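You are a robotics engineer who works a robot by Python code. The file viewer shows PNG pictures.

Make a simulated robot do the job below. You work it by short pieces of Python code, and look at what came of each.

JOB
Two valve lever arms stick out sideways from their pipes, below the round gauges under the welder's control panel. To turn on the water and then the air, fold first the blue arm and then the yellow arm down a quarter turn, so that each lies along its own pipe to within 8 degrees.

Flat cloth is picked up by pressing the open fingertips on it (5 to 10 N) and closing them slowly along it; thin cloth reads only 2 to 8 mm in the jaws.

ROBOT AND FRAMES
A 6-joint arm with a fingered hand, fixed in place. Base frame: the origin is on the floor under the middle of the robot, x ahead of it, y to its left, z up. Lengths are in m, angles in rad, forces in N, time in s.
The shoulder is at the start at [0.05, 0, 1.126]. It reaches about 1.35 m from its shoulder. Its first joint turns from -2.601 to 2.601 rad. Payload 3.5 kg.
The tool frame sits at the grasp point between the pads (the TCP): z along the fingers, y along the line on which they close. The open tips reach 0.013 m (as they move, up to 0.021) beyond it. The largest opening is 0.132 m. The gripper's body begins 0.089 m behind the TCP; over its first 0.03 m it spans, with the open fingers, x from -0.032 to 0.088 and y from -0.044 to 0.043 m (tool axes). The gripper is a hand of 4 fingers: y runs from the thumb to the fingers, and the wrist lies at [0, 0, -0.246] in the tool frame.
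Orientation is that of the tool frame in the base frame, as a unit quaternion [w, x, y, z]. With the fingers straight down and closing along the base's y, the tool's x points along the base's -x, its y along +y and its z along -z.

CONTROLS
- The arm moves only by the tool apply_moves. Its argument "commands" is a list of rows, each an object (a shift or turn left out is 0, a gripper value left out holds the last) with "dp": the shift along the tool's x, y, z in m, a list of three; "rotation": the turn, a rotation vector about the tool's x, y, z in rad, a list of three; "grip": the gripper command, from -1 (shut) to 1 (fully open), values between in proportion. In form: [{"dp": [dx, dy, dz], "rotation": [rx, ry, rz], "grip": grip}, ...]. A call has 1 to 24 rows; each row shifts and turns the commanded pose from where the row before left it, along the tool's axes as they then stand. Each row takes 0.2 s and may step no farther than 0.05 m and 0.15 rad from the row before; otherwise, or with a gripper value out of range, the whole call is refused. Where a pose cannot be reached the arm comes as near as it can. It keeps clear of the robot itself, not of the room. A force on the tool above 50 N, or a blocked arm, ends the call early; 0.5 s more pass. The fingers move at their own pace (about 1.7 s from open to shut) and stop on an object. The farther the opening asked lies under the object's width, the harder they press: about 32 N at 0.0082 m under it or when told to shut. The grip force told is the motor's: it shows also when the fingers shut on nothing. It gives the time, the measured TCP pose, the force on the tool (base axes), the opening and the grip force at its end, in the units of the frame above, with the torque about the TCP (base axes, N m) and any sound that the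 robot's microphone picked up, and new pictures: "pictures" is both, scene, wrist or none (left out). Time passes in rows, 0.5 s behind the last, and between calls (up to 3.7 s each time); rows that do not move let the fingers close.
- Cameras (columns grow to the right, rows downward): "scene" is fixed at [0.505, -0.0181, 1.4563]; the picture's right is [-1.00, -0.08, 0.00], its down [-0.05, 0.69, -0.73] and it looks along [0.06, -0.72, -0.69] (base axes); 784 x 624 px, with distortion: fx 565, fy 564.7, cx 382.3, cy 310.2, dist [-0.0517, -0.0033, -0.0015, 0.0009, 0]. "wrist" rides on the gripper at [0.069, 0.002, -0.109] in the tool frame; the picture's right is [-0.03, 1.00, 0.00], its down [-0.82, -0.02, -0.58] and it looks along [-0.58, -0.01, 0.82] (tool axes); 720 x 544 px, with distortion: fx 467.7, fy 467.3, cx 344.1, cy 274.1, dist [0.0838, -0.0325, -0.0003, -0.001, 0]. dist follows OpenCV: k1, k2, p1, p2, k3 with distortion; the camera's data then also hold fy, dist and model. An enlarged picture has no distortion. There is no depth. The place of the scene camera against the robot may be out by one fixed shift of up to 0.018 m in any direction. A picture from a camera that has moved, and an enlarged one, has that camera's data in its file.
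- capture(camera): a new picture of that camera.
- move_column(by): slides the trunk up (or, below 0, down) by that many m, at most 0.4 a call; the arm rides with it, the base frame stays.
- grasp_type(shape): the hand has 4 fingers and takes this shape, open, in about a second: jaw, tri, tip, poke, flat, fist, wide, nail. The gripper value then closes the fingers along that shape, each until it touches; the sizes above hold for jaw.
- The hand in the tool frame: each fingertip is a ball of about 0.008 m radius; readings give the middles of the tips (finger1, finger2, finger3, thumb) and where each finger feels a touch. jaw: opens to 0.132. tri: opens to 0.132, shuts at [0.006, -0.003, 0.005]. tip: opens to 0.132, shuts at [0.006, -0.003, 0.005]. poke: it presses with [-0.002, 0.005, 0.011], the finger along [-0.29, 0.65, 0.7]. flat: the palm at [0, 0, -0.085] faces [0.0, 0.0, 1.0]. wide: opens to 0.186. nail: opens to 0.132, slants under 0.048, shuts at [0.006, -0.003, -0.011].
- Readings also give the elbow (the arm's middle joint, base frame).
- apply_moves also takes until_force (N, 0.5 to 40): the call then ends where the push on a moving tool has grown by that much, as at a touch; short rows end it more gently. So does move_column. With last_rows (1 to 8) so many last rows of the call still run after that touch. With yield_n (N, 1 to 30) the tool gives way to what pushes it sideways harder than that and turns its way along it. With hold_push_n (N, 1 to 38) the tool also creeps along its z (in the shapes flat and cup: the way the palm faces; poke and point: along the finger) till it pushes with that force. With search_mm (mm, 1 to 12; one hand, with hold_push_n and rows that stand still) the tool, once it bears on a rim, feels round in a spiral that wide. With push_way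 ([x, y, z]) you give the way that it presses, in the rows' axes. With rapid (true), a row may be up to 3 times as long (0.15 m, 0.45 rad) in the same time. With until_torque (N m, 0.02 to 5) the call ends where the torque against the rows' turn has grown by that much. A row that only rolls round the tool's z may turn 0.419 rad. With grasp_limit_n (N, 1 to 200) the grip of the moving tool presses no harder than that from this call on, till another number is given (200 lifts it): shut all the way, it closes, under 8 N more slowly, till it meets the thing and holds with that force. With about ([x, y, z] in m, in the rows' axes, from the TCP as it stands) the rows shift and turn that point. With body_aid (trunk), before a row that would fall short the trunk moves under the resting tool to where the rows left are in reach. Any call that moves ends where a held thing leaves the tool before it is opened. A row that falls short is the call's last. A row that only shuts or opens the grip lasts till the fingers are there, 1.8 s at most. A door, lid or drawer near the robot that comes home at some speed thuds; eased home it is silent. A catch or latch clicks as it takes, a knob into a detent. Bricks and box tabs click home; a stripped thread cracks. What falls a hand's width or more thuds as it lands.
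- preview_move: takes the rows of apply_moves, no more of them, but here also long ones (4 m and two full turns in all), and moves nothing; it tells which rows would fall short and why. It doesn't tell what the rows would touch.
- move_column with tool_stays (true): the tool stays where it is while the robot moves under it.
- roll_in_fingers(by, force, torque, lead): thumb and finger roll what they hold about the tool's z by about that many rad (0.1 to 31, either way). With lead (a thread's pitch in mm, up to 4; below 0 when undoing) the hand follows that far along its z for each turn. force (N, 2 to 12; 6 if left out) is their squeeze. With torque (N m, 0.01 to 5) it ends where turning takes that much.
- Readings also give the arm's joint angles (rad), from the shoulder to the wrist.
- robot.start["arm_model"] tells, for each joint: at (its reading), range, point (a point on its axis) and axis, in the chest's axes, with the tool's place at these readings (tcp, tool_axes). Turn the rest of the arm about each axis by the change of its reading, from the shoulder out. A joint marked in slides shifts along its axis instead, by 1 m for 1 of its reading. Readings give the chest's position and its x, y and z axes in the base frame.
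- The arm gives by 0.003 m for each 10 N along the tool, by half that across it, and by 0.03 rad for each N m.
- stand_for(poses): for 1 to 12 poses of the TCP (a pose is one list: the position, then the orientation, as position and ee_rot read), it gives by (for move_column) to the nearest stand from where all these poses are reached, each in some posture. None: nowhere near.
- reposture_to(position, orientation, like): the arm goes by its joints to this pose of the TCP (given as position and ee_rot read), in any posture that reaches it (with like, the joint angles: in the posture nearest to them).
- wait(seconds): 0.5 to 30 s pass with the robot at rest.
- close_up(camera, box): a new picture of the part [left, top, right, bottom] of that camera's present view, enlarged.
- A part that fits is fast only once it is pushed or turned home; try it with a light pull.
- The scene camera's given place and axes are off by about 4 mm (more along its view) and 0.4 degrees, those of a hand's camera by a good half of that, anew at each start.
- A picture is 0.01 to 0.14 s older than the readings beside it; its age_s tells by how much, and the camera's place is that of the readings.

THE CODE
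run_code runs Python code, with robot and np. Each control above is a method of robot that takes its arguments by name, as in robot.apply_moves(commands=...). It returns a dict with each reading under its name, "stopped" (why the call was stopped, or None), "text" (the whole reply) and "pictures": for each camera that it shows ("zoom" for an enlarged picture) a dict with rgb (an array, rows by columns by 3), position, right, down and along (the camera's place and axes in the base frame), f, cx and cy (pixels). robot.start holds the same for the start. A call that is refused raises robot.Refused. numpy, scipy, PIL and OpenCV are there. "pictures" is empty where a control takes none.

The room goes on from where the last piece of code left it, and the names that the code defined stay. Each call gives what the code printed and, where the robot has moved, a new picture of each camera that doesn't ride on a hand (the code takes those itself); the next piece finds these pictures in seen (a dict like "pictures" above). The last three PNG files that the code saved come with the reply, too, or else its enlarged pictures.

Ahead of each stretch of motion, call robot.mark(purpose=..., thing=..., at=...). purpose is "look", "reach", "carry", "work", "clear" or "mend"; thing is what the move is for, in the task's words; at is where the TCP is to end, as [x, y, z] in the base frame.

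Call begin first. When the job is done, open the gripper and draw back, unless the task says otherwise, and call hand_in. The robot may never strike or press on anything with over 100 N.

Request:
begin()

```text
The code runs in /workdir/runs/start0.
t: 0.0
position: [0.1265, -0.5639, 0.8794]
ee_rot: [0.0, 0.0, 1.0, 0.0]
contact_force: [0.3, -1.1, -0.1]
moment: [-0.01, 0.03, 0.03]
width: 0.1319
finger_force: 0.0
shape: jaw
fingertips: [[0.0181, 0.0742, 0.0051], [-0.018, 0.0737, 0.0042], [-0.0186, -0.0741, 0.0057], [0.0186, -0.0737, 0.0061]]
joint angles: [1.435, 0.0, 0.044, 0.044, 0.0, -1.571, -3.005]
elbow: [0.1148, -0.4648, 1.1279]
trunk travel left (down, up): [-0.791, 0.179]
chest position: [0.0003, -0.0001, 1.1247]
chest axes: [[1.0, 0.0002, 0.0], [-0.0002, 1.0, 0.0], [0.0, 0.0, 1.0]]
at 0 s; pictures: scene
```

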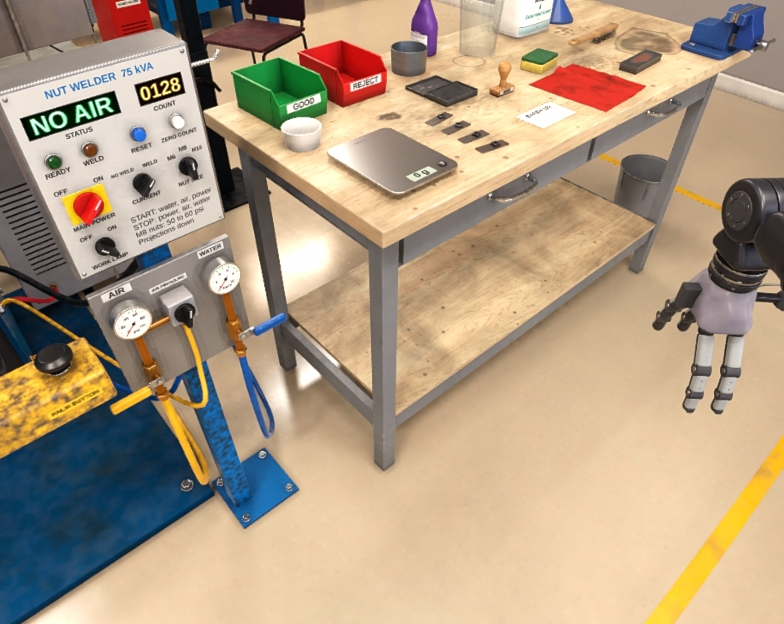

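```python
import json
from PIL import Image
print({k:(v if k!='pictures' else list(v.keys())) for k,v in robot.start.items()})
s0=robot.start['pictures']['scene']
print({k:v for k,v in s0.items() if k!='rgb'})
z1=robot.close_up(camera='scene', box=[70,220,330,480])
z2=robot.close_up(camera='scene', box=[185,270,305,390])
z3=robot.close_up(camera='scene', box=[95,330,215,450])
for z in (z1,z2,z3): print({k:v for k,v in z['pictures']['zoom'].items() if k!='rgb'}, z['pictures']['zoom']['rgb'].shape)
```

```text
{'stopped': None, 'text': 't: 0.0\nposition: [0.1265, -0.5639, 0.8794]\nee_rot: [0.0, 0.0, 1.0, 0.0]\ncontact_force: [0.3, -1.1, -0.1]\nmoment: [-0.01, 0.03, 0.03]\nwidth: 0.1319\nfinger_force: 0.0\nshape: jaw\nfingertips: [[0.0181, 0.0742, 0.0051], [-0.018, 0.0737, 0.0042], [-0.0186, -0.0741, 0.0057], [0.0186, -0.0737, 0.0061]]\njoint angles: [1.435, 0.0, 0.044, 0.044, 0.0, -1.571, -3.005]\nelbow: [0.1148, -0.4648, 1.1279]\ntrunk travel left (down, up): [-0.791, 0.179]\nchest position: [0.0003, -0.0001, 1.1247]\nchest axes: [[1.0, 0.0002, 0.0], [-0.0002, 1.0, 0.0], [0.0, 0.0, 1.0]]', 't': 0.0, 'position': [0.1265, -0.5639, 0.8794], 'ee_rot': [0.0, 0.0, 1.0, 0.0], 'contact_force': [0.3, -1.1, -0.1], 'moment': [-0.01, 0.03, 0.03], 'width': 0.1319, 'finger_force': 0.0, 'shape': 'jaw', 'fingertips': [[0.0181, 0.0742, 0.0051], [-0.018, 0.0737, 0.0042], [-0.0186, -0.0741, 0.0057], [0.0186, -0.0737, 0.0061]], 'joint angles': [1.435, 0.0, 0.044, 0.044, 0.0, -1.571, -3.005], 'elbow': [0.1148, -0.4648, 1.1279], 'trunk travel left (down, up)': [-0.791, 0.179], 'chest position': [0.0003, -0.0001, 1.1247], 'chest axes': [[1.0, 0.0002, 0.0], [-0.0002, 1.0, 0.0], [0.0, 0.0, 1.0]], 'pictures': ['scene', 'wrist'], 'arm_model': {'at': [1.43466, 0.0, 0.04451, 0.04451, -0.00017, -1.57062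, -3.00546], 'range': [[-2.56563, 2.56563], [0.0, 0.0], [0.0, 0.31416], [0.0, 0.31416], [-2.86234, 2.86234], [-2.00713, 2.00713], [-3.00197, 3.00197]], 'point': [[0.05, 0.0, -0.11], [0.05, 0.0, 0.0], [0.1049, -0.4007, 0.0], [0.1136, -0.4646, 0.0], [0.1136, -0.4646, 0.0], [0.1272, -0.5636, 0.0], [0.1272, -0.5636, -0.065]], 'axis': [[0.0, 0.0, -1.0], [0.0, 0.0, 0.0], [0.1357, -0.9908, 0.0], [0.1357, -0.9908, 0.0], [0.1357, -0.9908, 0.0], [-0.9908, -0.1357, 0.0002], [-0.0002, -0.0003, -1.0]], 'slides': [False, False, True, True, False, False, False], 'tcp': [0.1271, -0.5637, -0.2463], 'tool_axes': [[-1.0, 0.0, 0.0002], [0.0, 1.0, -0.0003], [-0.0002, -0.0003, -1.0]]}}
{'position': array([ 0.505 , -0.0181,  1.4563]), 'right': array([-0.9969, -0.0787,  0.    ]), 'down': array([-0.0542,  0.6865, -0.7251]), 'along': array([ 0.0571, -0.7229, -0.6886]), 'f': 565.0, 'cx': 382.3, 'cy': 310.2, 'fy': 564.7, 'dist': array([-0.0517, -0.0033, -0.0015,  0.0009,  0.    ]), 'model': 'radial', 'age_s': 0.039}
{'position': array([ 0.505 , -0.0181,  1.4563]), 'right': array([-0.9969, -0.0787,  0.    ]), 'down': array([-0.0542,  0.6865, -0.7251]), 'along': array([ 0.0571, -0.7229, -0.6886]), 'f': 1337.5, 'cx': 832.9, 'cy': 216.9, 'age_s': 0.039} (630, 784, 3)
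{'position': array([ 0.505 , -0.0181,  1.4563]), 'right': array([-0.9969, -0.0787,  0.    ]), 'down': array([-0.0542,  0.6865, -0.7251]), 'along': array([ 0.0571, -0.7229, -0.6886]), 'f': 2938.6, 'cx': 1110.9, 'cy': 210.1, 'age_s': 0.039} (630, 784, 3)
{'position': array([ 0.505 , -0.0181,  1.4563]), 'right': array([-0.9969, -0.0787,  0.    ]), 'down': array([-0.0542,  0.6865, -0.7251]), 'along': array([ 0.0571, -0.7229, -0.6886]), 'f': 2894.8, 'cx': 1573.8, 'cy': -102.8, 'age_s': 0.039} (630, 784, 3)
at 0 s; pictures: 002_zoom.png, 003_zoom.png, 004_zoom.png
```

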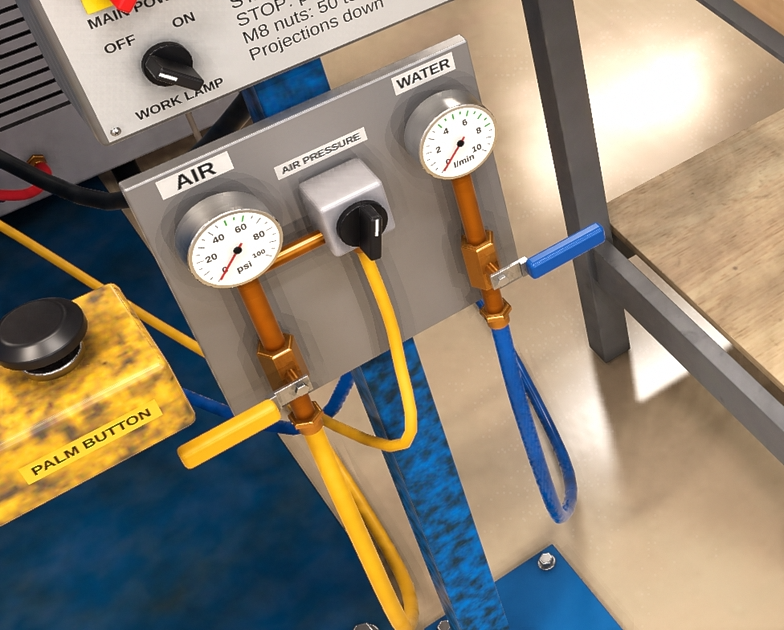

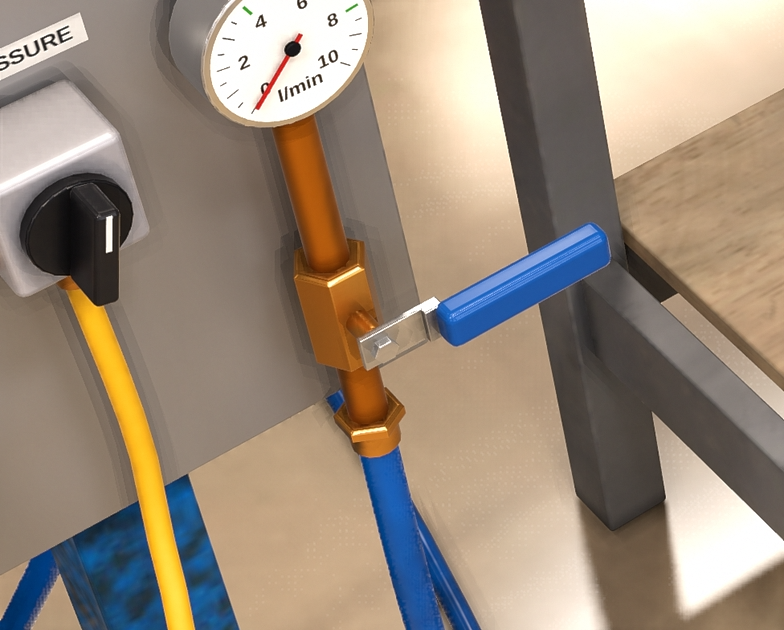

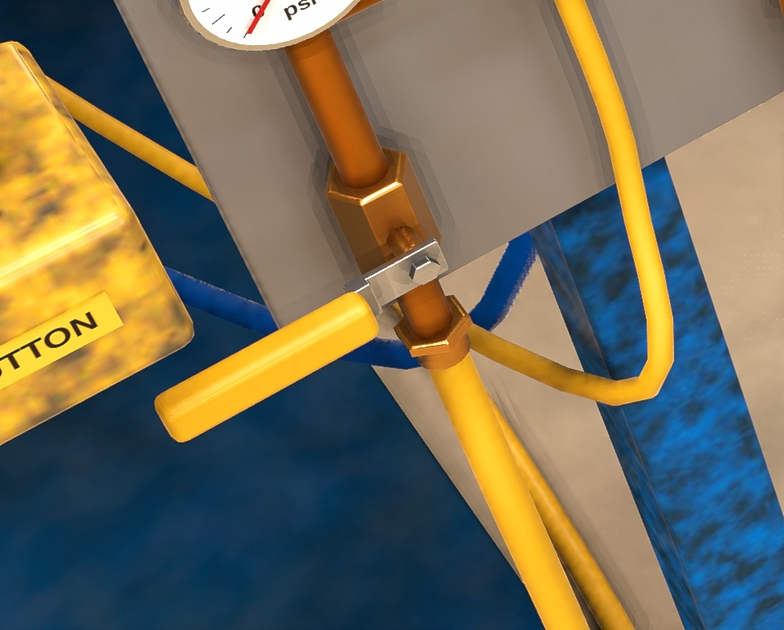

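```python
w0=robot.start['pictures']['wrist']
print({k:v for k,v in w0.items() if k!='rgb'})
Image.fromarray(w0['rgb']).save('w0.png')
Image.fromarray(s0['rgb']).resize((1568,1248),Image.LANCZOS).save('s0.png')
```

```text
{'position': array([ 0.057 , -0.562 ,  0.9878]), 'right': array([ 2.560e-02,  9.997e-01, -7.000e-04]), 'down': array([ 0.8167, -0.0206,  0.5766]), 'along': array([ 0.5764, -0.0153, -0.8169]), 'f': 467.7, 'cx': 344.1, 'cy': 274.1, 'fy': 467.3, 'dist': array([ 0.0838, -0.0325, -0.0003, -0.001 ,  0.    ]), 'model': 'radial', 'age_s': 0.022}
at 0 s; pictures: w0.png, s0.png
```

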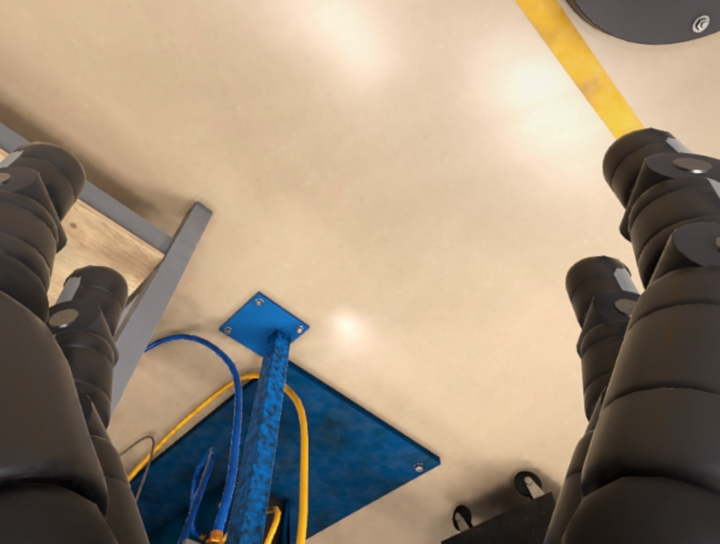

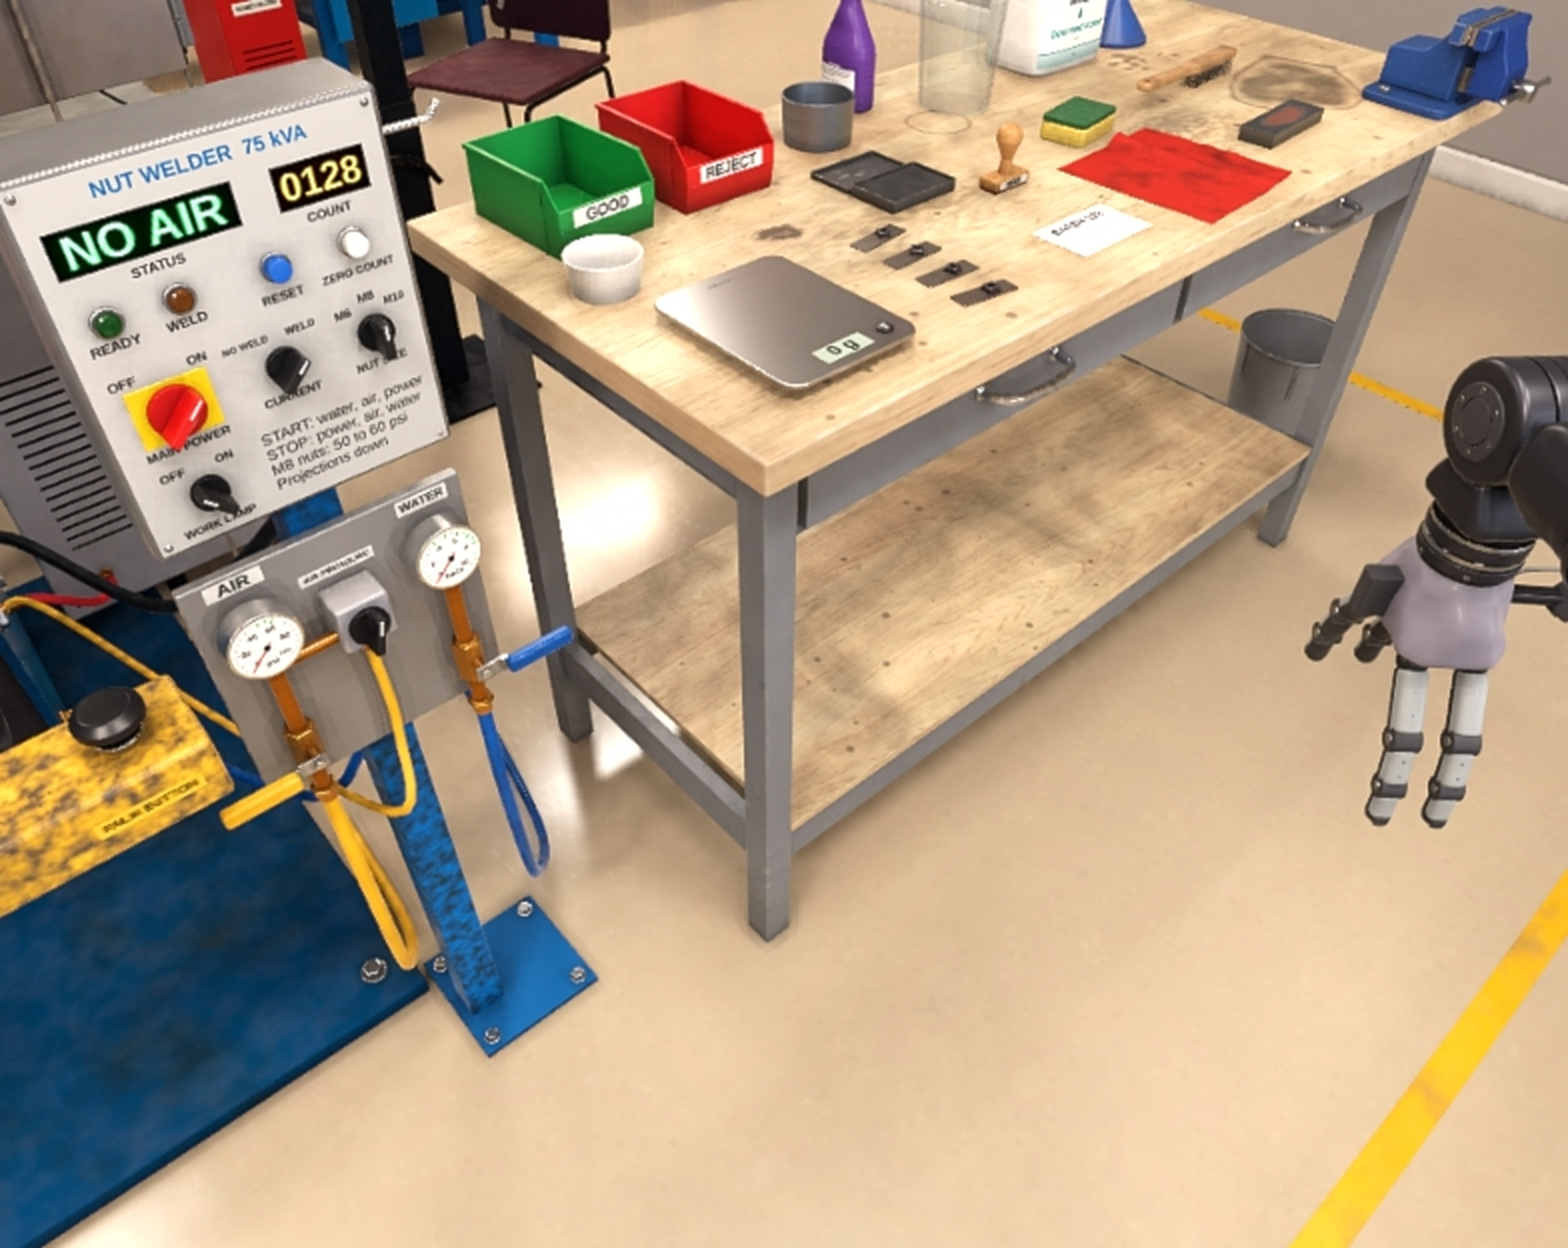

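```python
import cv2
from scipy.spatial.transform import Rotation as Rot
def camK(p): return np.array([[p['f'],0,p['cx']],[0,p.get('fy',p['f']),p['cy']],[0,0,1.]])
def camR(p):
    M=np.array([p['right'],p['down'],p['along']]).T
    u,s,vt=np.linalg.svd(M); return u@vt
def ray(p,uv):
    d=p.get('dist',np.zeros(5))
    n=cv2.undistortPoints(np.array([[uv]],float),camK(p),np.array(d,float))[0,0]
    v=camR(p)@np.array([n[0],n[1],1.]); return np.array(p['position']),v/np.linalg.norm(v)
def proj(p,X):
    X=np.atleast_2d(X); c=(X-np.array(p['position']))@camR(p)
    d=p.get('dist',np.zeros(5))
    return cv2.projectPoints(c.astype(float),np.zeros(3),np.zeros(3),camK(p),np.array(d,float))[0][:,0]
def onz(p,uv,z):
    o,v=ray(p,uv); return o+v*(z-o[2])/v[2]
def onplane(p,uv,P,n):
    o,v=ray(p,uv); return o+v*((P-o)@n)/(v@n)
def tri(*obs):
    A=np.zeros((3,3));b=np.zeros(3);rs=[ray(p,uv) for p,uv in obs]
    for o,v in rs:
        M=np.eye(3)-np.outer(v,v);A+=M;b+=M@o
    X=np.linalg.solve(A,b)
    return X,[float(np.linalg.norm(np.cross(X-o,v))) for o,v in rs]
np.set_printoptions(precision=4,suppress=True)
Z1,Z2,Z3=[z['pictures']['zoom'] for z in (z1,z2,z3)]
for uv in [(529,896),(597,978),(492,1055)]: print('foot',onz(s0,(uv[0]/2,uv[1]/2),0.008))
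for uv in [(220,329),(259,292),(310,326)]: print('foot w',onz(w0,uv,0.008))
print('weld base', onz(s0,(427/2,985/2),0.03), onz(s0,(10/2,1235/2),0.03))
print('table legs',onz(s0,(769/2,940/2),0),onz(s0,(575/2,741/2),0),onz(s0,(1273/2,546/2),0))
print('nut',tri((Z2,(372,430)),(w0,(216,538))))
# panel top edge direction
a=onz(Z1,(122,183),0.9);b=onz(Z1,(462,37),0.9);print(a,b,np.degrees(np.arctan2(*(b-a)[1::-1])))
a=onz(s0,(165/2,562/2),1.0);b=onz(s0,(449/2,437/2),1.0);print(a,b,np.degrees(np.arctan2(*(b-a)[1::-1])))
zw=robot.close_up(camera='wrist', box=[150,424,310,544])
```

```text
foot [ 0.9278 -0.9163  0.008 ]
foot [ 0.8023 -0.7924  0.008 ]
foot [ 0.922  -0.6679  0.008 ]
foot w [ 0.9263 -0.9293  0.008 ]
foot w [ 0.8003 -0.8053  0.008 ]
foot w [ 0.9225 -0.6796  0.008 ]
weld base [ 1.0303 -0.7493  0.03  ] [ 1.4428 -0.3727  0.03  ]
table legs [ 0.5666 -0.877   0.    ] [ 0.9213 -1.2269  0.    ] [-0.3866 -1.8461  0.    ]
nut (array([ 0.8629, -0.7891,  0.5876]), [0.006718095866089983, 0.006718095866090008])
[ 0.9933 -0.5978  0.9   ] [ 0.8258 -0.7648  0.9   ] -135.09605438895812
[ 0.9242 -0.5202  1.    ] [ 0.7818 -0.6684  1.    ] -133.86826294329896
at 0 s; pictures: 005_zoom.png
```

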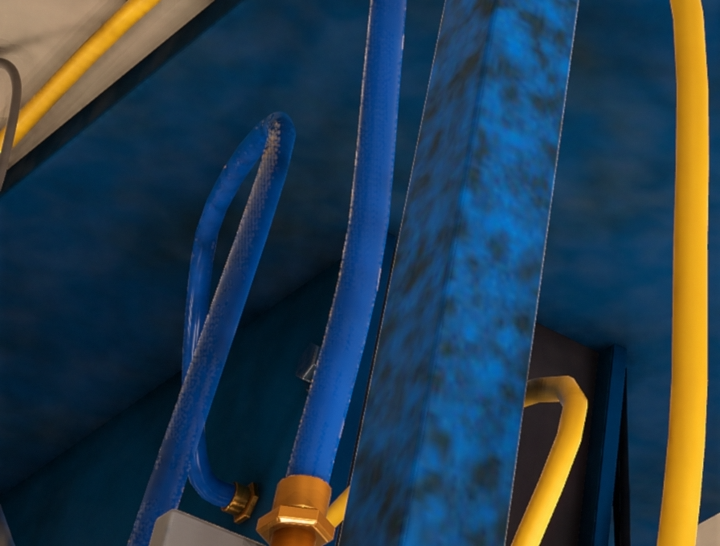

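```python
U=np.array([1,1,0])/2**.5; N=np.array([-1,1,0])/2**.5; ZZ=np.array([0,0,1.])
def un(X): X=np.array(X); return np.array([X@U,X@N,X[2]])
def xyz(a): return a[0]*U+a[1]*N+a[2]*ZZ
sh=np.array([-0.001,-0.012,0])
def shifted(p,s=sh):
    q=dict(p); q['position']=np.array(p['position'])+s; return q
S0,A1,A2,A3=[shifted(p) for p in (s0,Z1,Z2,Z3)]
print('foot', un(np.array([0.9244,-0.8045,0])))
# table
legf=onz(S0,(769/2,940/2),0); print('leg front corner',un(legf))
for z in (0.75,0.8,0.85,0.9):
    print(z,'leg top',un(onz(S0,(767/2,497/2),z)),'top corner',un(onz(S0,(767/2,467/2),z)),'far',un(onz(S0,(408/2,222/2),z)))
for nn in (-1.19,-1.15,-1.12):
    P=N*nn
    print(nn)
    for nm,p,uv in [('bpiv',A2,(383,347)),('btip',A2,(603,243)),('bstart',A2,(448,325)),('ypiv',A3,(424,270)),('ytip',A3,(168,422)),('ystart',A3,(368,312)),('box',A3,(192,335)),('boxtop',A3,(125,215)),('plateTR',A1,(462,37)),('plateTL',A1,(122,183)),('ctlBR',S0,(449/2,437/2))]:
        print('  ',nm,un(onplane(p,uv,P,N)))
print('weld base',un(onz(w0,(440,461),0.03)),un(onz(S0,(427/2,985/2),0.03)))
print(robot.preview_move(commands=[{'dp':[0,0,0.15]}])['text'])
print(robot.preview_move(commands=[{'dp':[0,0,0.03]}]*10)['text'])
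```

```text
foot [ 0.0848 -1.2225  0.    ]
leg front corner [-0.2287 -1.0286  0.    ]
0.75 leg top [-0.2691 -1.0816  0.75  ] top corner [-0.303  -1.1213  0.75  ] far [-0.3008 -1.9306  0.75  ]
0.8 leg top [-0.2263 -1.0318  0.8   ] top corner [-0.2579 -1.0687  0.8   ] far [-0.2558 -1.8207  0.8   ]
0.85 leg top [-0.1835 -0.982   0.85  ] top corner [-0.2127 -1.016   0.85  ] far [-0.2107 -1.7107  0.85  ]
0.9 leg top [-0.1407 -0.9321  0.9   ] top corner [-0.1675 -0.9634  0.9   ] far [-0.1657 -1.6008  0.9   ]
-1.19
   bpiv [ 0.0262 -1.19    0.6033]
   btip [-0.0777 -1.19    0.596 ]
   bstart [-0.0027 -1.19    0.5966]
   ypiv [ 0.2134 -1.19    0.6001]
   ytip [ 0.3137 -1.19    0.5932]
   ystart [ 0.2373 -1.19    0.5944]
   box [ 0.2934 -1.19    0.6273]
   boxtop [ 0.2944 -1.19    0.6943]
   plateTR [ 0.011  -1.19    0.8576]
   plateTL [ 0.2656 -1.19    0.8579]
   ctlBR [ 0.0079 -1.19    0.8909]
-1.15
   bpiv [ 0.0414 -1.15    0.6453]
   btip [-0.0574 -1.15    0.6383]
   bstart [ 0.0139 -1.15    0.639 ]
   ypiv [ 0.2194 -1.15    0.6423]
   ytip [ 0.3147 -1.15    0.6357]
   ystart [ 0.2421 -1.15    0.6368]
   box [ 0.2955 -1.15    0.6681]
   boxtop [ 0.2964 -1.15    0.7318]
   plateTR [ 0.0269 -1.15    0.8871]
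   plateTL [ 0.269  -1.15    0.8874]
   ctlBR [ 0.024  -1.15    0.9187]
-1.12
   bpiv [ 0.0529 -1.12    0.6768]
   btip [-0.0422 -1.12    0.6701]
   bstart [ 0.0264 -1.12    0.6707]
   ypiv [ 0.2239 -1.12    0.6739]
   ytip [ 0.3155 -1.12    0.6676]
   ystart [ 0.2457 -1.12    0.6686]
   box [ 0.297  -1.12    0.6987]
   boxtop [ 0.2979 -1.12    0.76  ]
   plateTR [ 0.0389 -1.12    0.9092]
   plateTL [ 0.2716 -1.12    0.9095]
   ctlBR [ 0.0361 -1.12    0.9396]
weld base [ 0.886  -1.2701  0.03  ] [ 0.1895 -1.2661  0.03  ]
would fall short: row 1 (row 1: joint 6 at its end (1 is at the shoulder); short by 0.149 m and 0.0 rad; the last pose is in reach with the trunk moved by -0.15 m; with body_aid the robot looks for a place from which the rows are in reach)
fingertips at the last pose, as now bent (base frame): [[0.109, -0.49, 0.724], [0.145, -0.49, 0.724], [0.145, -0.638, 0.724], [0.109, -0.638, 0.725]]
would fall short: row 1, 2, 3, 4, 5, 6, 7, 8, 9, 10 (row 1: joint 6 at its end (1 is at the shoulder); short by 0.03 m and 0.0 rad; the last pose is in reach with the trunk moved by -0.3 m; with body_aid the robot looks for a place from which the rows are in reach)
fingertips at the last pose, as now bent (base frame): [[0.109, -0.49, 0.574], [0.145, -0.49, 0.574], [0.145, -0.638, 0.574], [0.109, -0.638, 0.575]]
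at 0 s; pictures: scene
```

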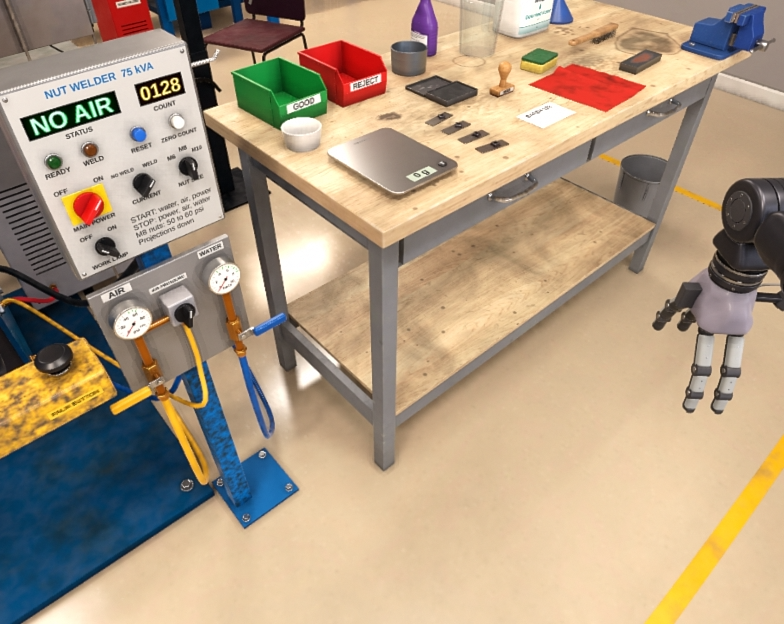

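```python
AM=robot.start['arm_model']
def fk(q,chest):
    p=np.array(AM['tcp'],float); R=np.array(AM['tool_axes'],float).T
    for i in range(6,-1,-1):
        d=q[i]-AM['at'][i]; ax=np.array(AM['axis'][i],float)
        if np.linalg.norm(ax)==0: continue
        ax/=np.linalg.norm(ax)
        if AM['slides'][i]: p=p+ax*d
        else:
            Q=Rot.from_rotvec(ax*d).as_matrix(); o=np.array(AM['point'][i]); p=o+Q@(p-o); R=Q@R
    u_,s_,vt=np.linalg.svd(R)
    return p+chest,u_@vt
L=0.2463
def ik(p,R,sign=-1):
    w=p-L*R[:,2]; d=w[:2]-np.array([0.05,0]); rad=np.linalg.norm(d); az=np.arctan2(d[1],d[0])
    f=np.array([np.cos(az),np.sin(az),0]); l=np.cross(ZZ,f); z=R[:,2]
    j6=sign*np.arccos(np.clip(z@f,-1,1))
    j5=np.arctan2(-sign*(z@l),sign*(z@ZZ))
    e=(rad-0.5689)/2+0.04451
    q=np.array([-az,0,e,e,j5,j6,0.])
    _,R0=fk(q,np.zeros(3)); M=R0.T@R; q[6]=np.arctan2(M[1,0],M[0,0])
    return q,w
def q2R(q): return Rot.from_quat([q[1],q[2],q[3],q[0]]).as_matrix()
def mkrows(p,R,poses,grips=None):
    rows=[]
    for i,(p2,R2) in enumerate(poses):
        r={'dp':(R.T@(p2-p)).tolist(),'rotation':Rot.from_matrix(R.T@R2).as_rotvec().tolist()}
        if grips is not None and grips[i] is not None: r['grip']=float(grips[i])
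        rows.append(r); p,R=p2,R2
    return rows
def stats(rows): return len(rows),max(np.linalg.norm(r['dp']) for r in rows),max(np.linalg.norm(r['rotation']) for r in rows)
def ease(n,a=0.25):
    t=(np.arange(n)+0.5)/n; v=np.minimum(1,np.minimum(t,1-t)/a); s=np.cumsum(v); return s/s[-1]
def frame(z,x):
    z=z/np.linalg.norm(z); x=x-(x@z)*z; x/=np.linalg.norm(x); return np.array([x,np.cross(z,x),z]).T
q0=np.array(AM['at']); ch0=np.array([0,0,1.1258])
print(fk(q0,ch0))
al=np.radians(15)
Rs=frame(-N*np.cos(al)-U*np.sin(al),-U)
ws=xyz([0.045,-0.72,ch0[2]]); ps=ws+L*Rs[:,2]
qs,_=ik(ps,Rs); print(qs,un(ps),fk(qs,ch0)[0]-ps,np.abs(fk(qs,ch0)[1]-Rs).max())
poses=[fk(q0+(qs-q0)*s,ch0) for s in ease(22)]
rows_swing=mkrows(*fk(q0,ch0),poses); print(stats(rows_swing))
for p,R in poses[::3]: print(un(p)-[0,0,0.4])
print(robot.preview_move(commands=rows_swing)['text'])
```

```text
(array([ 0.1271, -0.5637,  0.8795]), array([[-1.    , -0.    , -0.0002],
       [ 0.    ,  1.    , -0.0003],
       [ 0.0002, -0.0003, -1.    ]]))
[ 0.7713  0.      0.1024  0.1024 -1.5708 -0.2759 -1.5707] [-0.0187 -0.9579  1.1258] [-0.0001 -0.      0.    ] 6.114863754858035e-05
(22, np.float64(0.055126376801441855), np.float64(0.12558400898448277))
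[-0.3102 -0.4903  0.4795]
[-0.331  -0.5207  0.4834]
[-0.3589 -0.5966  0.5121]
[-0.352  -0.694   0.5659]
[-0.2946 -0.7972  0.63  ]
[-0.185  -0.8895  0.6876]
[-0.0637 -0.9448  0.7194]
[-0.0189 -0.9579  0.7258]
every row is in reach
fingertips at the last pose, as now bent (base frame): [[0.651, -0.704, 1.052], [0.682, -0.686, 1.052], [0.682, -0.686, 1.2], [0.651, -0.704, 1.2]]
at 0 s; pictures: scene
```

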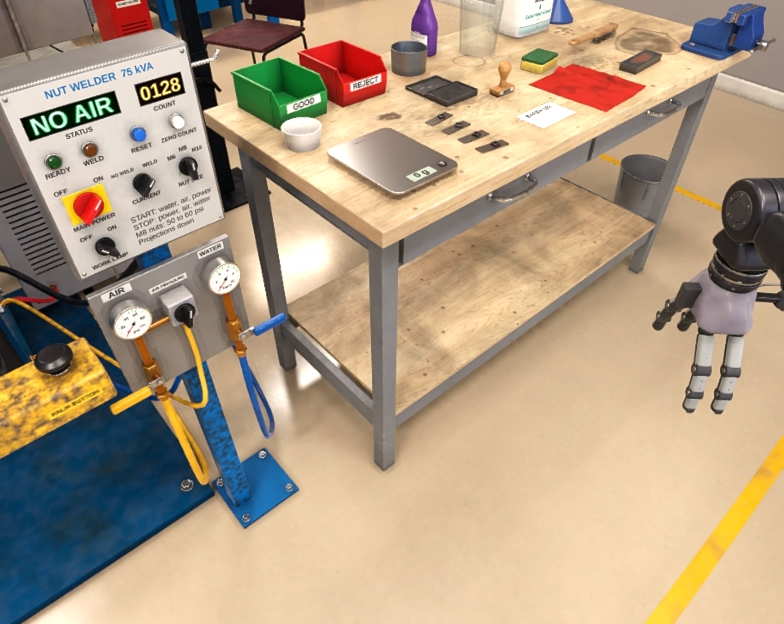

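```python
def slerp(Ra,Rb,s): return Ra@Rot.from_rotvec(Rot.from_matrix(Ra.T@Rb).as_rotvec()*s).as_matrix()
p0,R0=fk(q0,ch0)
def line(pa,Ra,pb,Rb,zw,ss):
    out=[]
    for s in ss:
        R=slerp(Ra,Rb,s); p=pa+(pb-pa)*s; p[2]=zw+L*R[2,2]; out.append((p,R))
    return out
poses=line(p0,R0,ps,Rs,ch0[2],ease(20))
rows_swing=mkrows(p0,R0,poses); print(stats(rows_swing))
for p,R in poses: print(un(p)-[0,0,0.4],ik(p,R)[0])
print(robot.preview_move(commands=rows_swing)['text'])
```

```text
(20, np.float64(0.04410809209061855), np.float64(0.10917356144099284))
[-0.3068 -0.4916  0.4795] [ 1.4293  0.      0.0439  0.0439  0.001  -1.56   -3.0028]
[-0.301  -0.501   0.4797] [ 1.4128  0.      0.0421  0.0421  0.0044 -1.5285 -2.9947]
[-0.2913 -0.5166  0.4806] [ 1.3852  0.      0.0392  0.0392  0.0082 -1.4758 -2.981 ]
[-0.2778 -0.5385  0.483 ] [ 1.3461  0.      0.0357  0.0357  0.0098 -1.4018 -2.9616]
[-0.2604 -0.5667  0.4881] [ 1.2954  0.      0.0319  0.0319  0.0054 -1.3064 -2.9357]
[-0.2411 -0.598   0.4962] [ 1.2389  0.      0.029   0.029  -0.0086 -1.2009 -2.9049]
[-0.2217 -0.6293  0.5068] [ 1.1828  0.      0.0274  0.0274 -0.0329 -1.0963 -2.8711]
[-0.2024 -0.6606  0.5199] [ 1.1278  0.      0.0272  0.0272 -0.0681 -0.9934 -2.8332]
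[-0.1831 -0.6919  0.5353] [ 1.0746  0.      0.0286  0.0286 -0.1154 -0.8927 -2.7898]
[-0.1637 -0.7232  0.5527] [ 1.0241  0.      0.0315  0.0315 -0.1761 -0.795  -2.7394]
[-0.1444 -0.7545  0.572 ] [ 0.9768  0.      0.036   0.036  -0.2523 -0.7008 -2.6794]
[-0.1251 -0.7858  0.593 ] [ 0.9334  0.      0.0421  0.0421 -0.3469 -0.6108 -2.6063]
[-0.1057 -0.8171  0.6153] [ 0.8941  0.      0.0498  0.0498 -0.4651 -0.5258 -2.5145]
[-0.0864 -0.8484  0.6388] [ 0.8593  0.      0.0589  0.0589 -0.6149 -0.4472 -2.3952]
[-0.0671 -0.8797  0.6631] [ 0.8288  0.      0.0696  0.0696 -0.8089 -0.3774 -2.2354]
[-0.0497 -0.9078  0.6855] [ 0.8052  0.      0.0804  0.0804 -1.0346 -0.3257 -2.043 ]
[-0.0361 -0.9297  0.7031] [ 0.7891  0.      0.0896  0.0896 -1.2497 -0.296  -1.8552]
[-0.0265 -0.9454  0.7157] [ 0.7789  0.      0.0966  0.0966 -1.4233 -0.282  -1.7017]
[-0.0207 -0.9548  0.7233] [ 0.7731  0.      0.1009  0.1009 -1.5334 -0.277  -1.604 ]
[-0.0187 -0.9579  0.7258] [ 0.7713  0.      0.1024  0.1024 -1.5708 -0.2759 -1.5707]
every row is in reach
fingertips at the last pose, as now bent (base frame): [[0.651, -0.704, 1.052], [0.682, -0.686, 1.052], [0.682, -0.686, 1.2], [0.651, -0.704, 1.2]]
at 0 s; pictures: scene
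```

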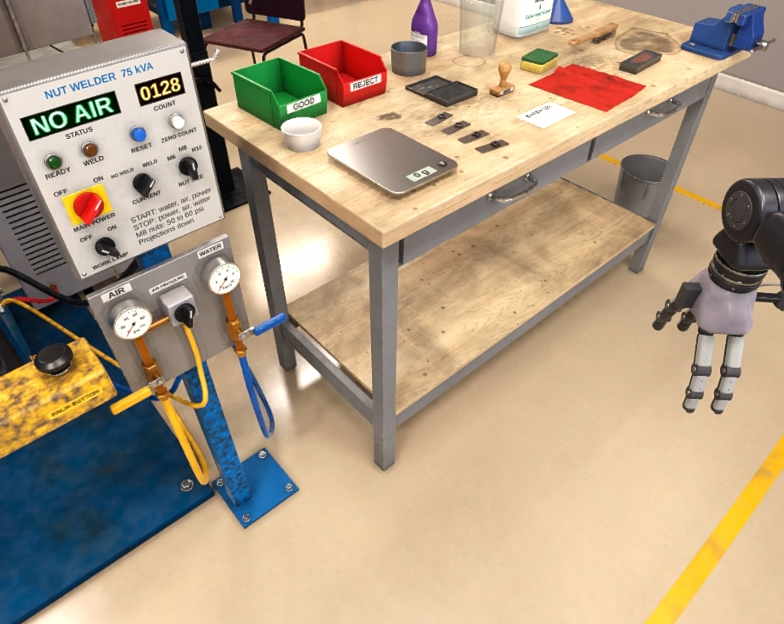

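```python
robot.mark(purpose='reach',thing='blue valve lever arm',at=(ps-np.array([0,0,0.4])).tolist())
r=robot.move_column(by=-0.4); print(r['text'])
print(robot.preview_move(commands=rows_swing)['text'])
if r['stopped'] is None:
    r1=robot.apply_moves(commands=rows_swing,pictures='both'); print(r1['text'])
    W1=r1['pictures']['wrist']; S1=r1['pictures']['scene']
    Image.fromarray(W1['rgb']).save('w1.png')
    pc,Rc=poses[-1][0]-np.array([0,0,0.4]),poses[-1][1]
    print(pc,Rot.from_matrix(Rc).as_quat())
```

```text
t: 4.9
position: [0.1268, -0.5632, 0.4807]
ee_rot: [0.0, 0.0, 1.0, 0.0]
contact_force: [-0.4, 0.6, 0.2]
moment: [0.02, 0.01, -0.04]
width: 0.1319
finger_force: 0.0
shape: jaw
fingertips: [[0.0181, 0.0742, 0.0051], [-0.018, 0.0737, 0.0042], [-0.0186, -0.0741, 0.0057], [0.0186, -0.0737, 0.0061]]
joint angles: [1.435, 0.0, 0.044, 0.044, 0.0, -1.571, -3.005]
elbow: [0.1129, -0.4634, 0.7259]
trunk travel left (down, up): [-0.391, 0.579]
chest position: [-0.0004, -0.0008, 0.7271]
chest axes: [[1.0, 0.0, 0.0], [0.0, 1.0, 0.0], [0.0, 0.0, 1.0]]
every row is in reach
fingertips at the last pose, as now bent (base frame): [[0.651, -0.704, 0.652], [0.682, -0.686, 0.652], [0.682, -0.686, 0.8], [0.651, -0.704, 0.8]]
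t: 9.4
position: [0.6634, -0.6892, 0.7259]
ee_rot: [0.185, -0.184, 0.683, -0.682]
contact_force: [-0.4, -0.2, 0.3]
moment: [0.06, 0.0, 0.02]
width: 0.1319
finger_force: 0.0
shape: jaw
fingertips: [[0.0181, 0.0742, 0.0051], [-0.018, 0.0737, 0.0042], [-0.0186, -0.0741, 0.0057], [0.0186, -0.0737, 0.0061]]
joint angles: [0.771, 0.0, 0.101, 0.101, -1.566, -0.272, -1.576]
elbow: [0.4675, -0.4041, 0.7267]
joints allow a turn about the tool's z of: [4.538, -1.396]
trunk travel left (down, up): [-0.391, 0.579]
chest position: [-0.0004, -0.0008, 0.7268]
chest axes: [[1.0, 0.0, 0.0], [0.0, 1.0, 0.0], [0.0, 0.0, 1.0]]
[ 0.6641 -0.6906  0.7258] [ 0.183 -0.683  0.683 -0.183]
at 9 s; pictures: scene, w1.png
```

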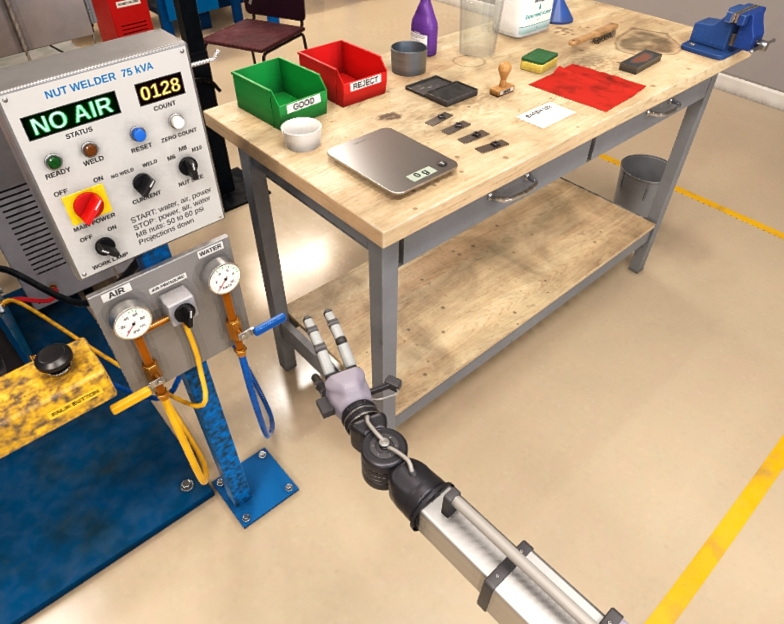

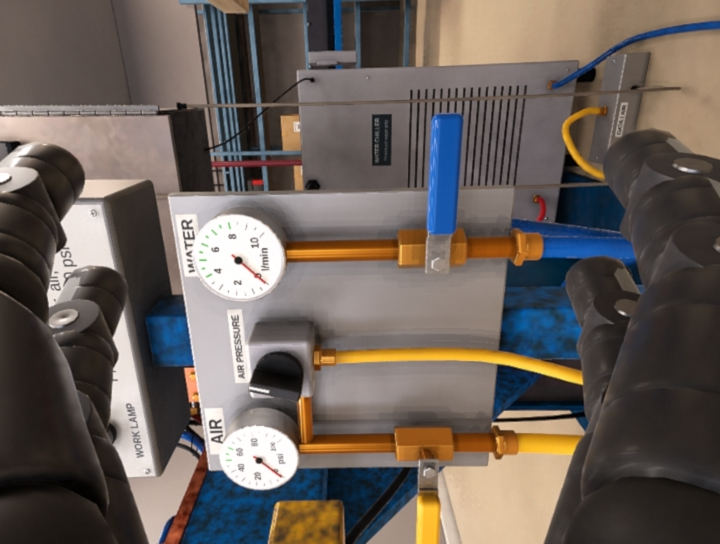

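```python
print({k:v for k,v in W1.items() if k!='rgb'})
B1=robot.close_up(camera='wrist', box=[350,100,590,290])['pictures']['zoom']
Y1=robot.close_up(camera='wrist', box=[350,410,530,544])['pictures']['zoom']
H1=robot.close_up(camera='scene', box=[280,295,410,400])['pictures']['zoom']
```

```text
{'position': array([ 0.5485, -0.6307,  0.7234]), 'right': array([ 0.0209,  0.014 , -0.9997]), 'down': array([0.4153, 0.9094, 0.0215]), 'along': array([ 0.9094, -0.4156,  0.0132]), 'f': 467.7, 'cx': 344.1, 'cy': 274.1, 'fy': 467.3, 'dist': array([ 0.0838, -0.0325, -0.0003, -0.001 ,  0.    ]), 'model': 'radial', 'age_s': 0.044}
at 9 s; pictures: 017_zoom.png, 018_zoom.png, 019_zoom.png
```

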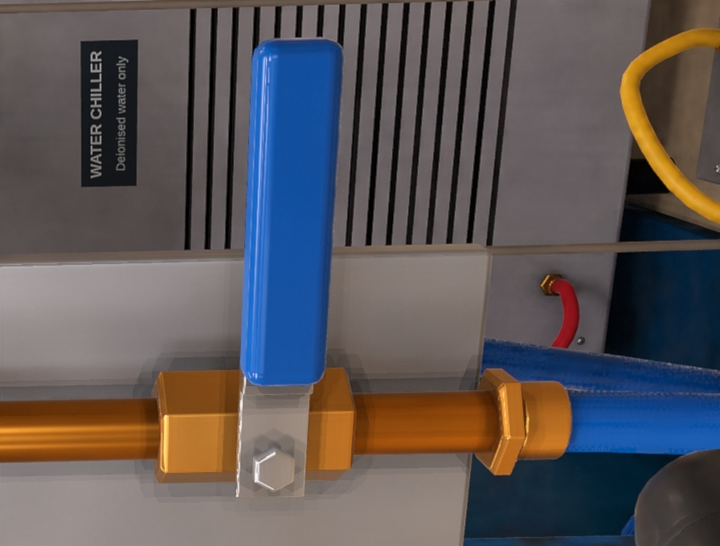

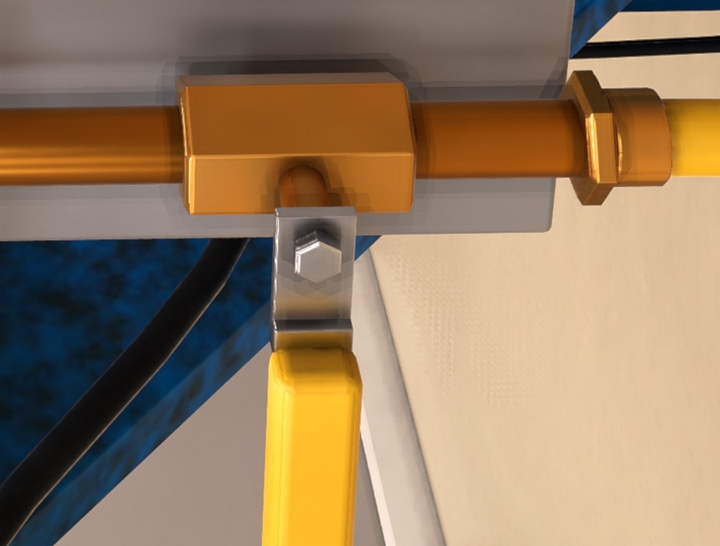

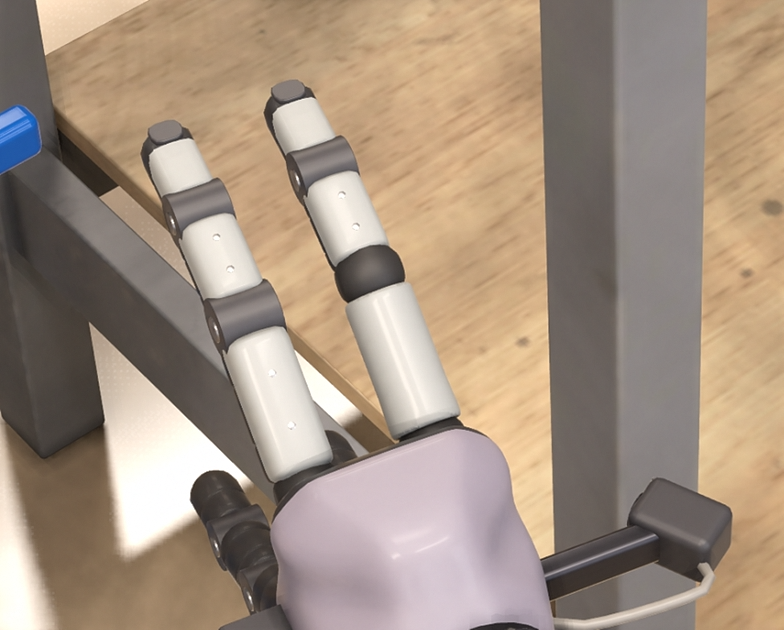

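```python
from scipy.optimize import least_squares
pm=np.array(r1['position']);Rm=q2R(r1['ee_rot'])
tips=[pm+Rm@np.array(t) for t in r1['fingertips']]
print('tips proj raw',proj(H1,np.array(tips)))
print('tips proj shifted',proj(shifted(H1),np.array(tips)))
print('cam proj',proj(shifted(H1),np.array(W1['position'])))
pairs={'bpiv':[(Z2,(383,349)),(B1,(272,471))],
 'ypiv':[(Z3,(425,271)),(Y1,(318,261))],
 'wgauge':[(Z2,(292,48)),(W1,(237,259.5))],
 'agauge':[(Z1,(238,250)),(W1,(258.5,460.5))],
 'plateTR':[(Z1,(464,40)),(W1,(169,195))],
 'plateTL':[(Z1,(124,189)),(W1,(209,469))],
 'btip':[(Z2,(607,247)),(B1,(298,41))],
 'bstart':[(Z2,(450,330)),(B1,(283,384))],
 'bnut':[(Z2,(371,419)),(B1,(502,421))],
 'ynut':[(Z3,(434,328)),(Y1,(591,138))],
 'ctlBR':[(s0,(444/2,435/2)),(W1,(94,212))],
 'ctlBL':[(s0,(168/2,550/2)),(W1,(148,471))],
 'boxTop':[(Z3,(125,215)),(W1,(275,508))],
 'boxBot':[(Z3,(192,335)),(W1,(343,508))]}
for k,v in pairs.items():
    X,e=tri((shifted(v[0][0]),v[0][1]),v[1]); print(k,un(X),np.round(e,4))
BX=robot.close_up(camera='wrist', box=[240,450,380,544])['pictures']['zoom']
BS=robot.close_up(camera='scene', box=[0,320,160,470])['pictures']['zoom']
```

```text
tips proj raw [[325.2408 428.0888]
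 [218.0998 467.4046]
 [171.9647 121.4146]
 [295.2391  82.1008]]
tips proj shifted [[316.608  457.1836]
 [208.4731 497.1729]
 [160.8756 151.2037]
 [285.4148 111.1459]]
cam proj [[626.2599 509.1387]]
bpiv [ 0.048  -1.1322  0.6639] [0.0008 0.0008]
ypiv [ 0.2219 -1.1299  0.6638] [0.0009 0.0009]
wgauge [ 0.0473 -1.1469  0.802 ] [0.0017 0.0017]
agauge [ 0.2216 -1.1457  0.8016] [0.0012 0.0012]
plateTR [ 0.0091 -1.1874  0.8572] [0.0021 0.0021]
plateTL [ 0.2654 -1.1852  0.8579] [0.0017 0.0017]
btip [-0.0465 -1.1236  0.6642] [0.0015 0.0015]
bstart [ 0.0243 -1.1236  0.6643] [0.0004 0.0004]
bnut [ 0.0474 -1.1636  0.5995] [0.0014 0.0014]
ynut [ 0.2217 -1.1632  0.6   ] [0.0013 0.0013]
ctlBR [ 0.0174 -1.173   0.9072] [0.0014 0.0014]
ctlBL [ 0.2563 -1.1752  0.9083] [0.002 0.002]
boxTop [ 0.2828 -1.1302  0.777 ] [0.0246 0.0246]
boxBot [ 0.2833 -1.1288  0.7191] [0.0249 0.0249]
at 9 s; pictures: 020_zoom.png, 021_zoom.png
```

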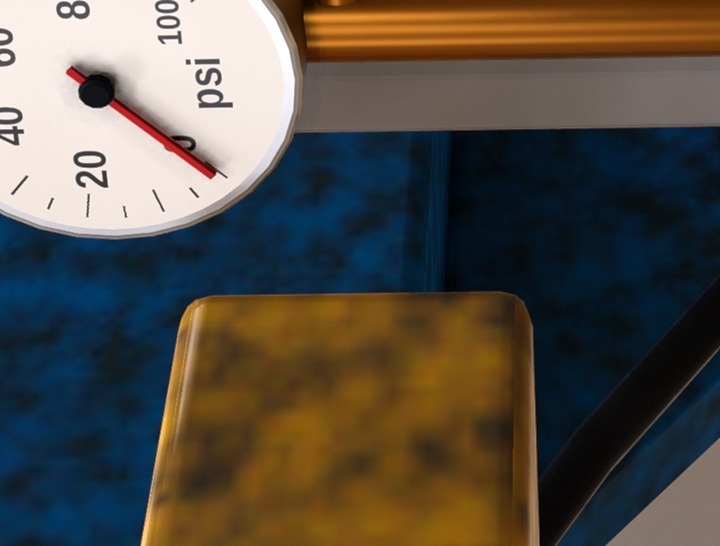

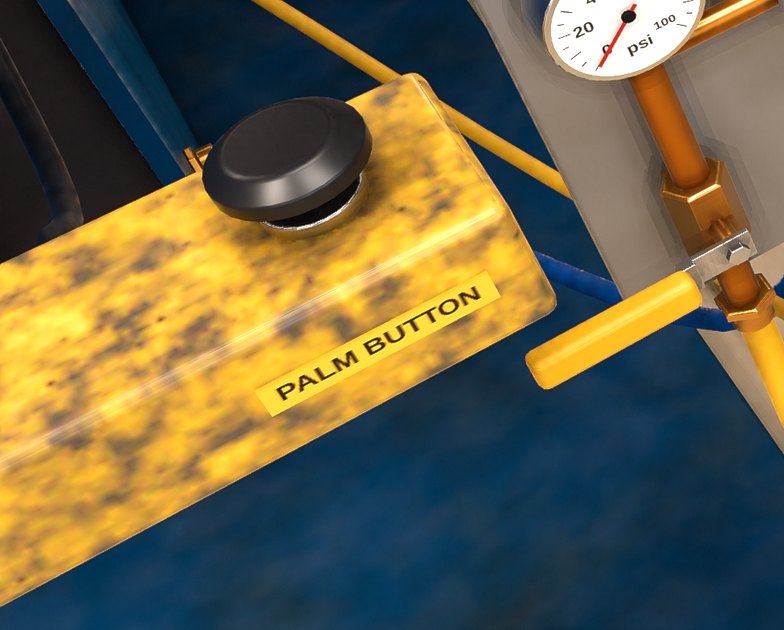

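```python
X,e=tri((shifted(BS),(418,74)),(BX,(186,298))); print('rear top',un(X),e)
zt=X[2]
Xf=onz(shifted(BS),(500,208),zt); print('front top',un(Xf))
print('front bottom',un(onplane(shifted(BS),(556,305),Xf,N)))
print('rear bottom',un(onplane(BX,(527,294),X,N)))
print('button',un(onz(shifted(BS),(290,140),zt+0.03)))
P=N*-1.1236
for uv in [(253,50),(342,50),(241,375),(326,375),(298,38),(283,386)]: print(uv,un(onplane(B1,uv,P-N*0.002,N)))
for uv in [(270,380),(361,385),(263,540),(355,540)]: print(uv,un(onplane(Y1,uv,N*-1.124,N)))
print('ytip',un(onplane(shifted(Z3),(170,424),N*-1.122,N)))
# bundle: scene shift + small rotation
```

```text
rear top [ 0.2975 -1.1762  0.7962] [0.002247823934671763, 0.002247823934671736]
front top [ 0.3001 -1.0828  0.7962]
front bottom [ 0.2986 -1.0828  0.7362]
rear bottom [ 0.2953 -1.1762  0.7351]
button [ 0.3485 -1.1339  0.8262]
(253, 50) [-0.0462 -1.1256  0.6737]
(342, 50) [-0.0457 -1.1256  0.6556]
(241, 375) [ 0.0223 -1.1256  0.6736]
(326, 375) [ 0.0227 -1.1256  0.6548]
(298, 38) [-0.0483 -1.1256  0.6646]
(283, 386) [ 0.025  -1.1256  0.6642]
(270, 380) [ 0.2451 -1.124   0.674 ]
(361, 385) [ 0.2467 -1.124   0.6559]
(263, 540) [ 0.288  -1.124   0.6742]
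(355, 540) [ 0.2883 -1.124   0.6553]
ytip [ 0.3152 -1.122   0.6642]
at 9 s; pictures: none, as the robot has not moved
```

```python
ZW=0.639
by=ZW-pc[2]
robot.mark(purpose='reach',thing='blue valve lever arm',at=(pc+np.array([0,0,by])).tolist())
r=robot.move_column(by=float(by)); print(r['text'])
pc=pc+np.array([0,0,by])
W2=robot.capture(camera='wrist')['pictures']['wrist']
Image.fromarray(W2['rgb']).save('w2.png')
print({k:v for k,v in W2.items() if k!='rgb'})
B2=robot.close_up(camera='wrist', box=[210,100,450,290])['pictures']['zoom']
Y2=robot.close_up(camera='wrist', box=[230,410,410,544])['pictures']['zoom']
Image.fromarray(B2['rgb']).save('b2.png');Image.fromarray(Y2['rgb']).save('y2.png')
```

```text
t: 10.9
position: [0.6638, -0.6898, 0.6379]
ee_rot: [-0.184, 0.184, -0.682, 0.684]
contact_force: [0.8, -0.4, -0.1]
moment: [-0.04, -0.03, -0.02]
width: 0.1319
finger_force: 0.0
shape: jaw
fingertips: [[0.0181, 0.0742, 0.0051], [-0.018, 0.0737, 0.0042], [-0.0186, -0.0741, 0.0057], [0.0186, -0.0737, 0.0061]]
joint angles: [0.771, 0.0, 0.103, 0.103, -1.576, -0.274, -1.566]
elbow: [0.4681, -0.4082, 0.6377]
trunk travel left (down, up): [-0.304, 0.666]
chest position: [-0.0007, 0.0003, 0.6384]
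chest axes: [[1.0, 0.0, 0.0], [0.0, 1.0, 0.0], [0.0, 0.0, 1.0]]
{'position': array([ 0.5484, -0.6309,  0.6358]), 'right': array([ 0.0246,  0.0123, -0.9997]), 'down': array([0.4145, 0.9098, 0.0214]), 'along': array([ 0.9097, -0.4148,  0.0173]), 'f': 467.7, 'cx': 344.1, 'cy': 274.1, 'fy': 467.3, 'dist': array([ 0.0838, -0.0325, -0.0003, -0.001 ,  0.    ]), 'model': 'radial', 'age_s': 0.031}
at 11 s; pictures: scene, w2.png, b2.png, y2.png
```

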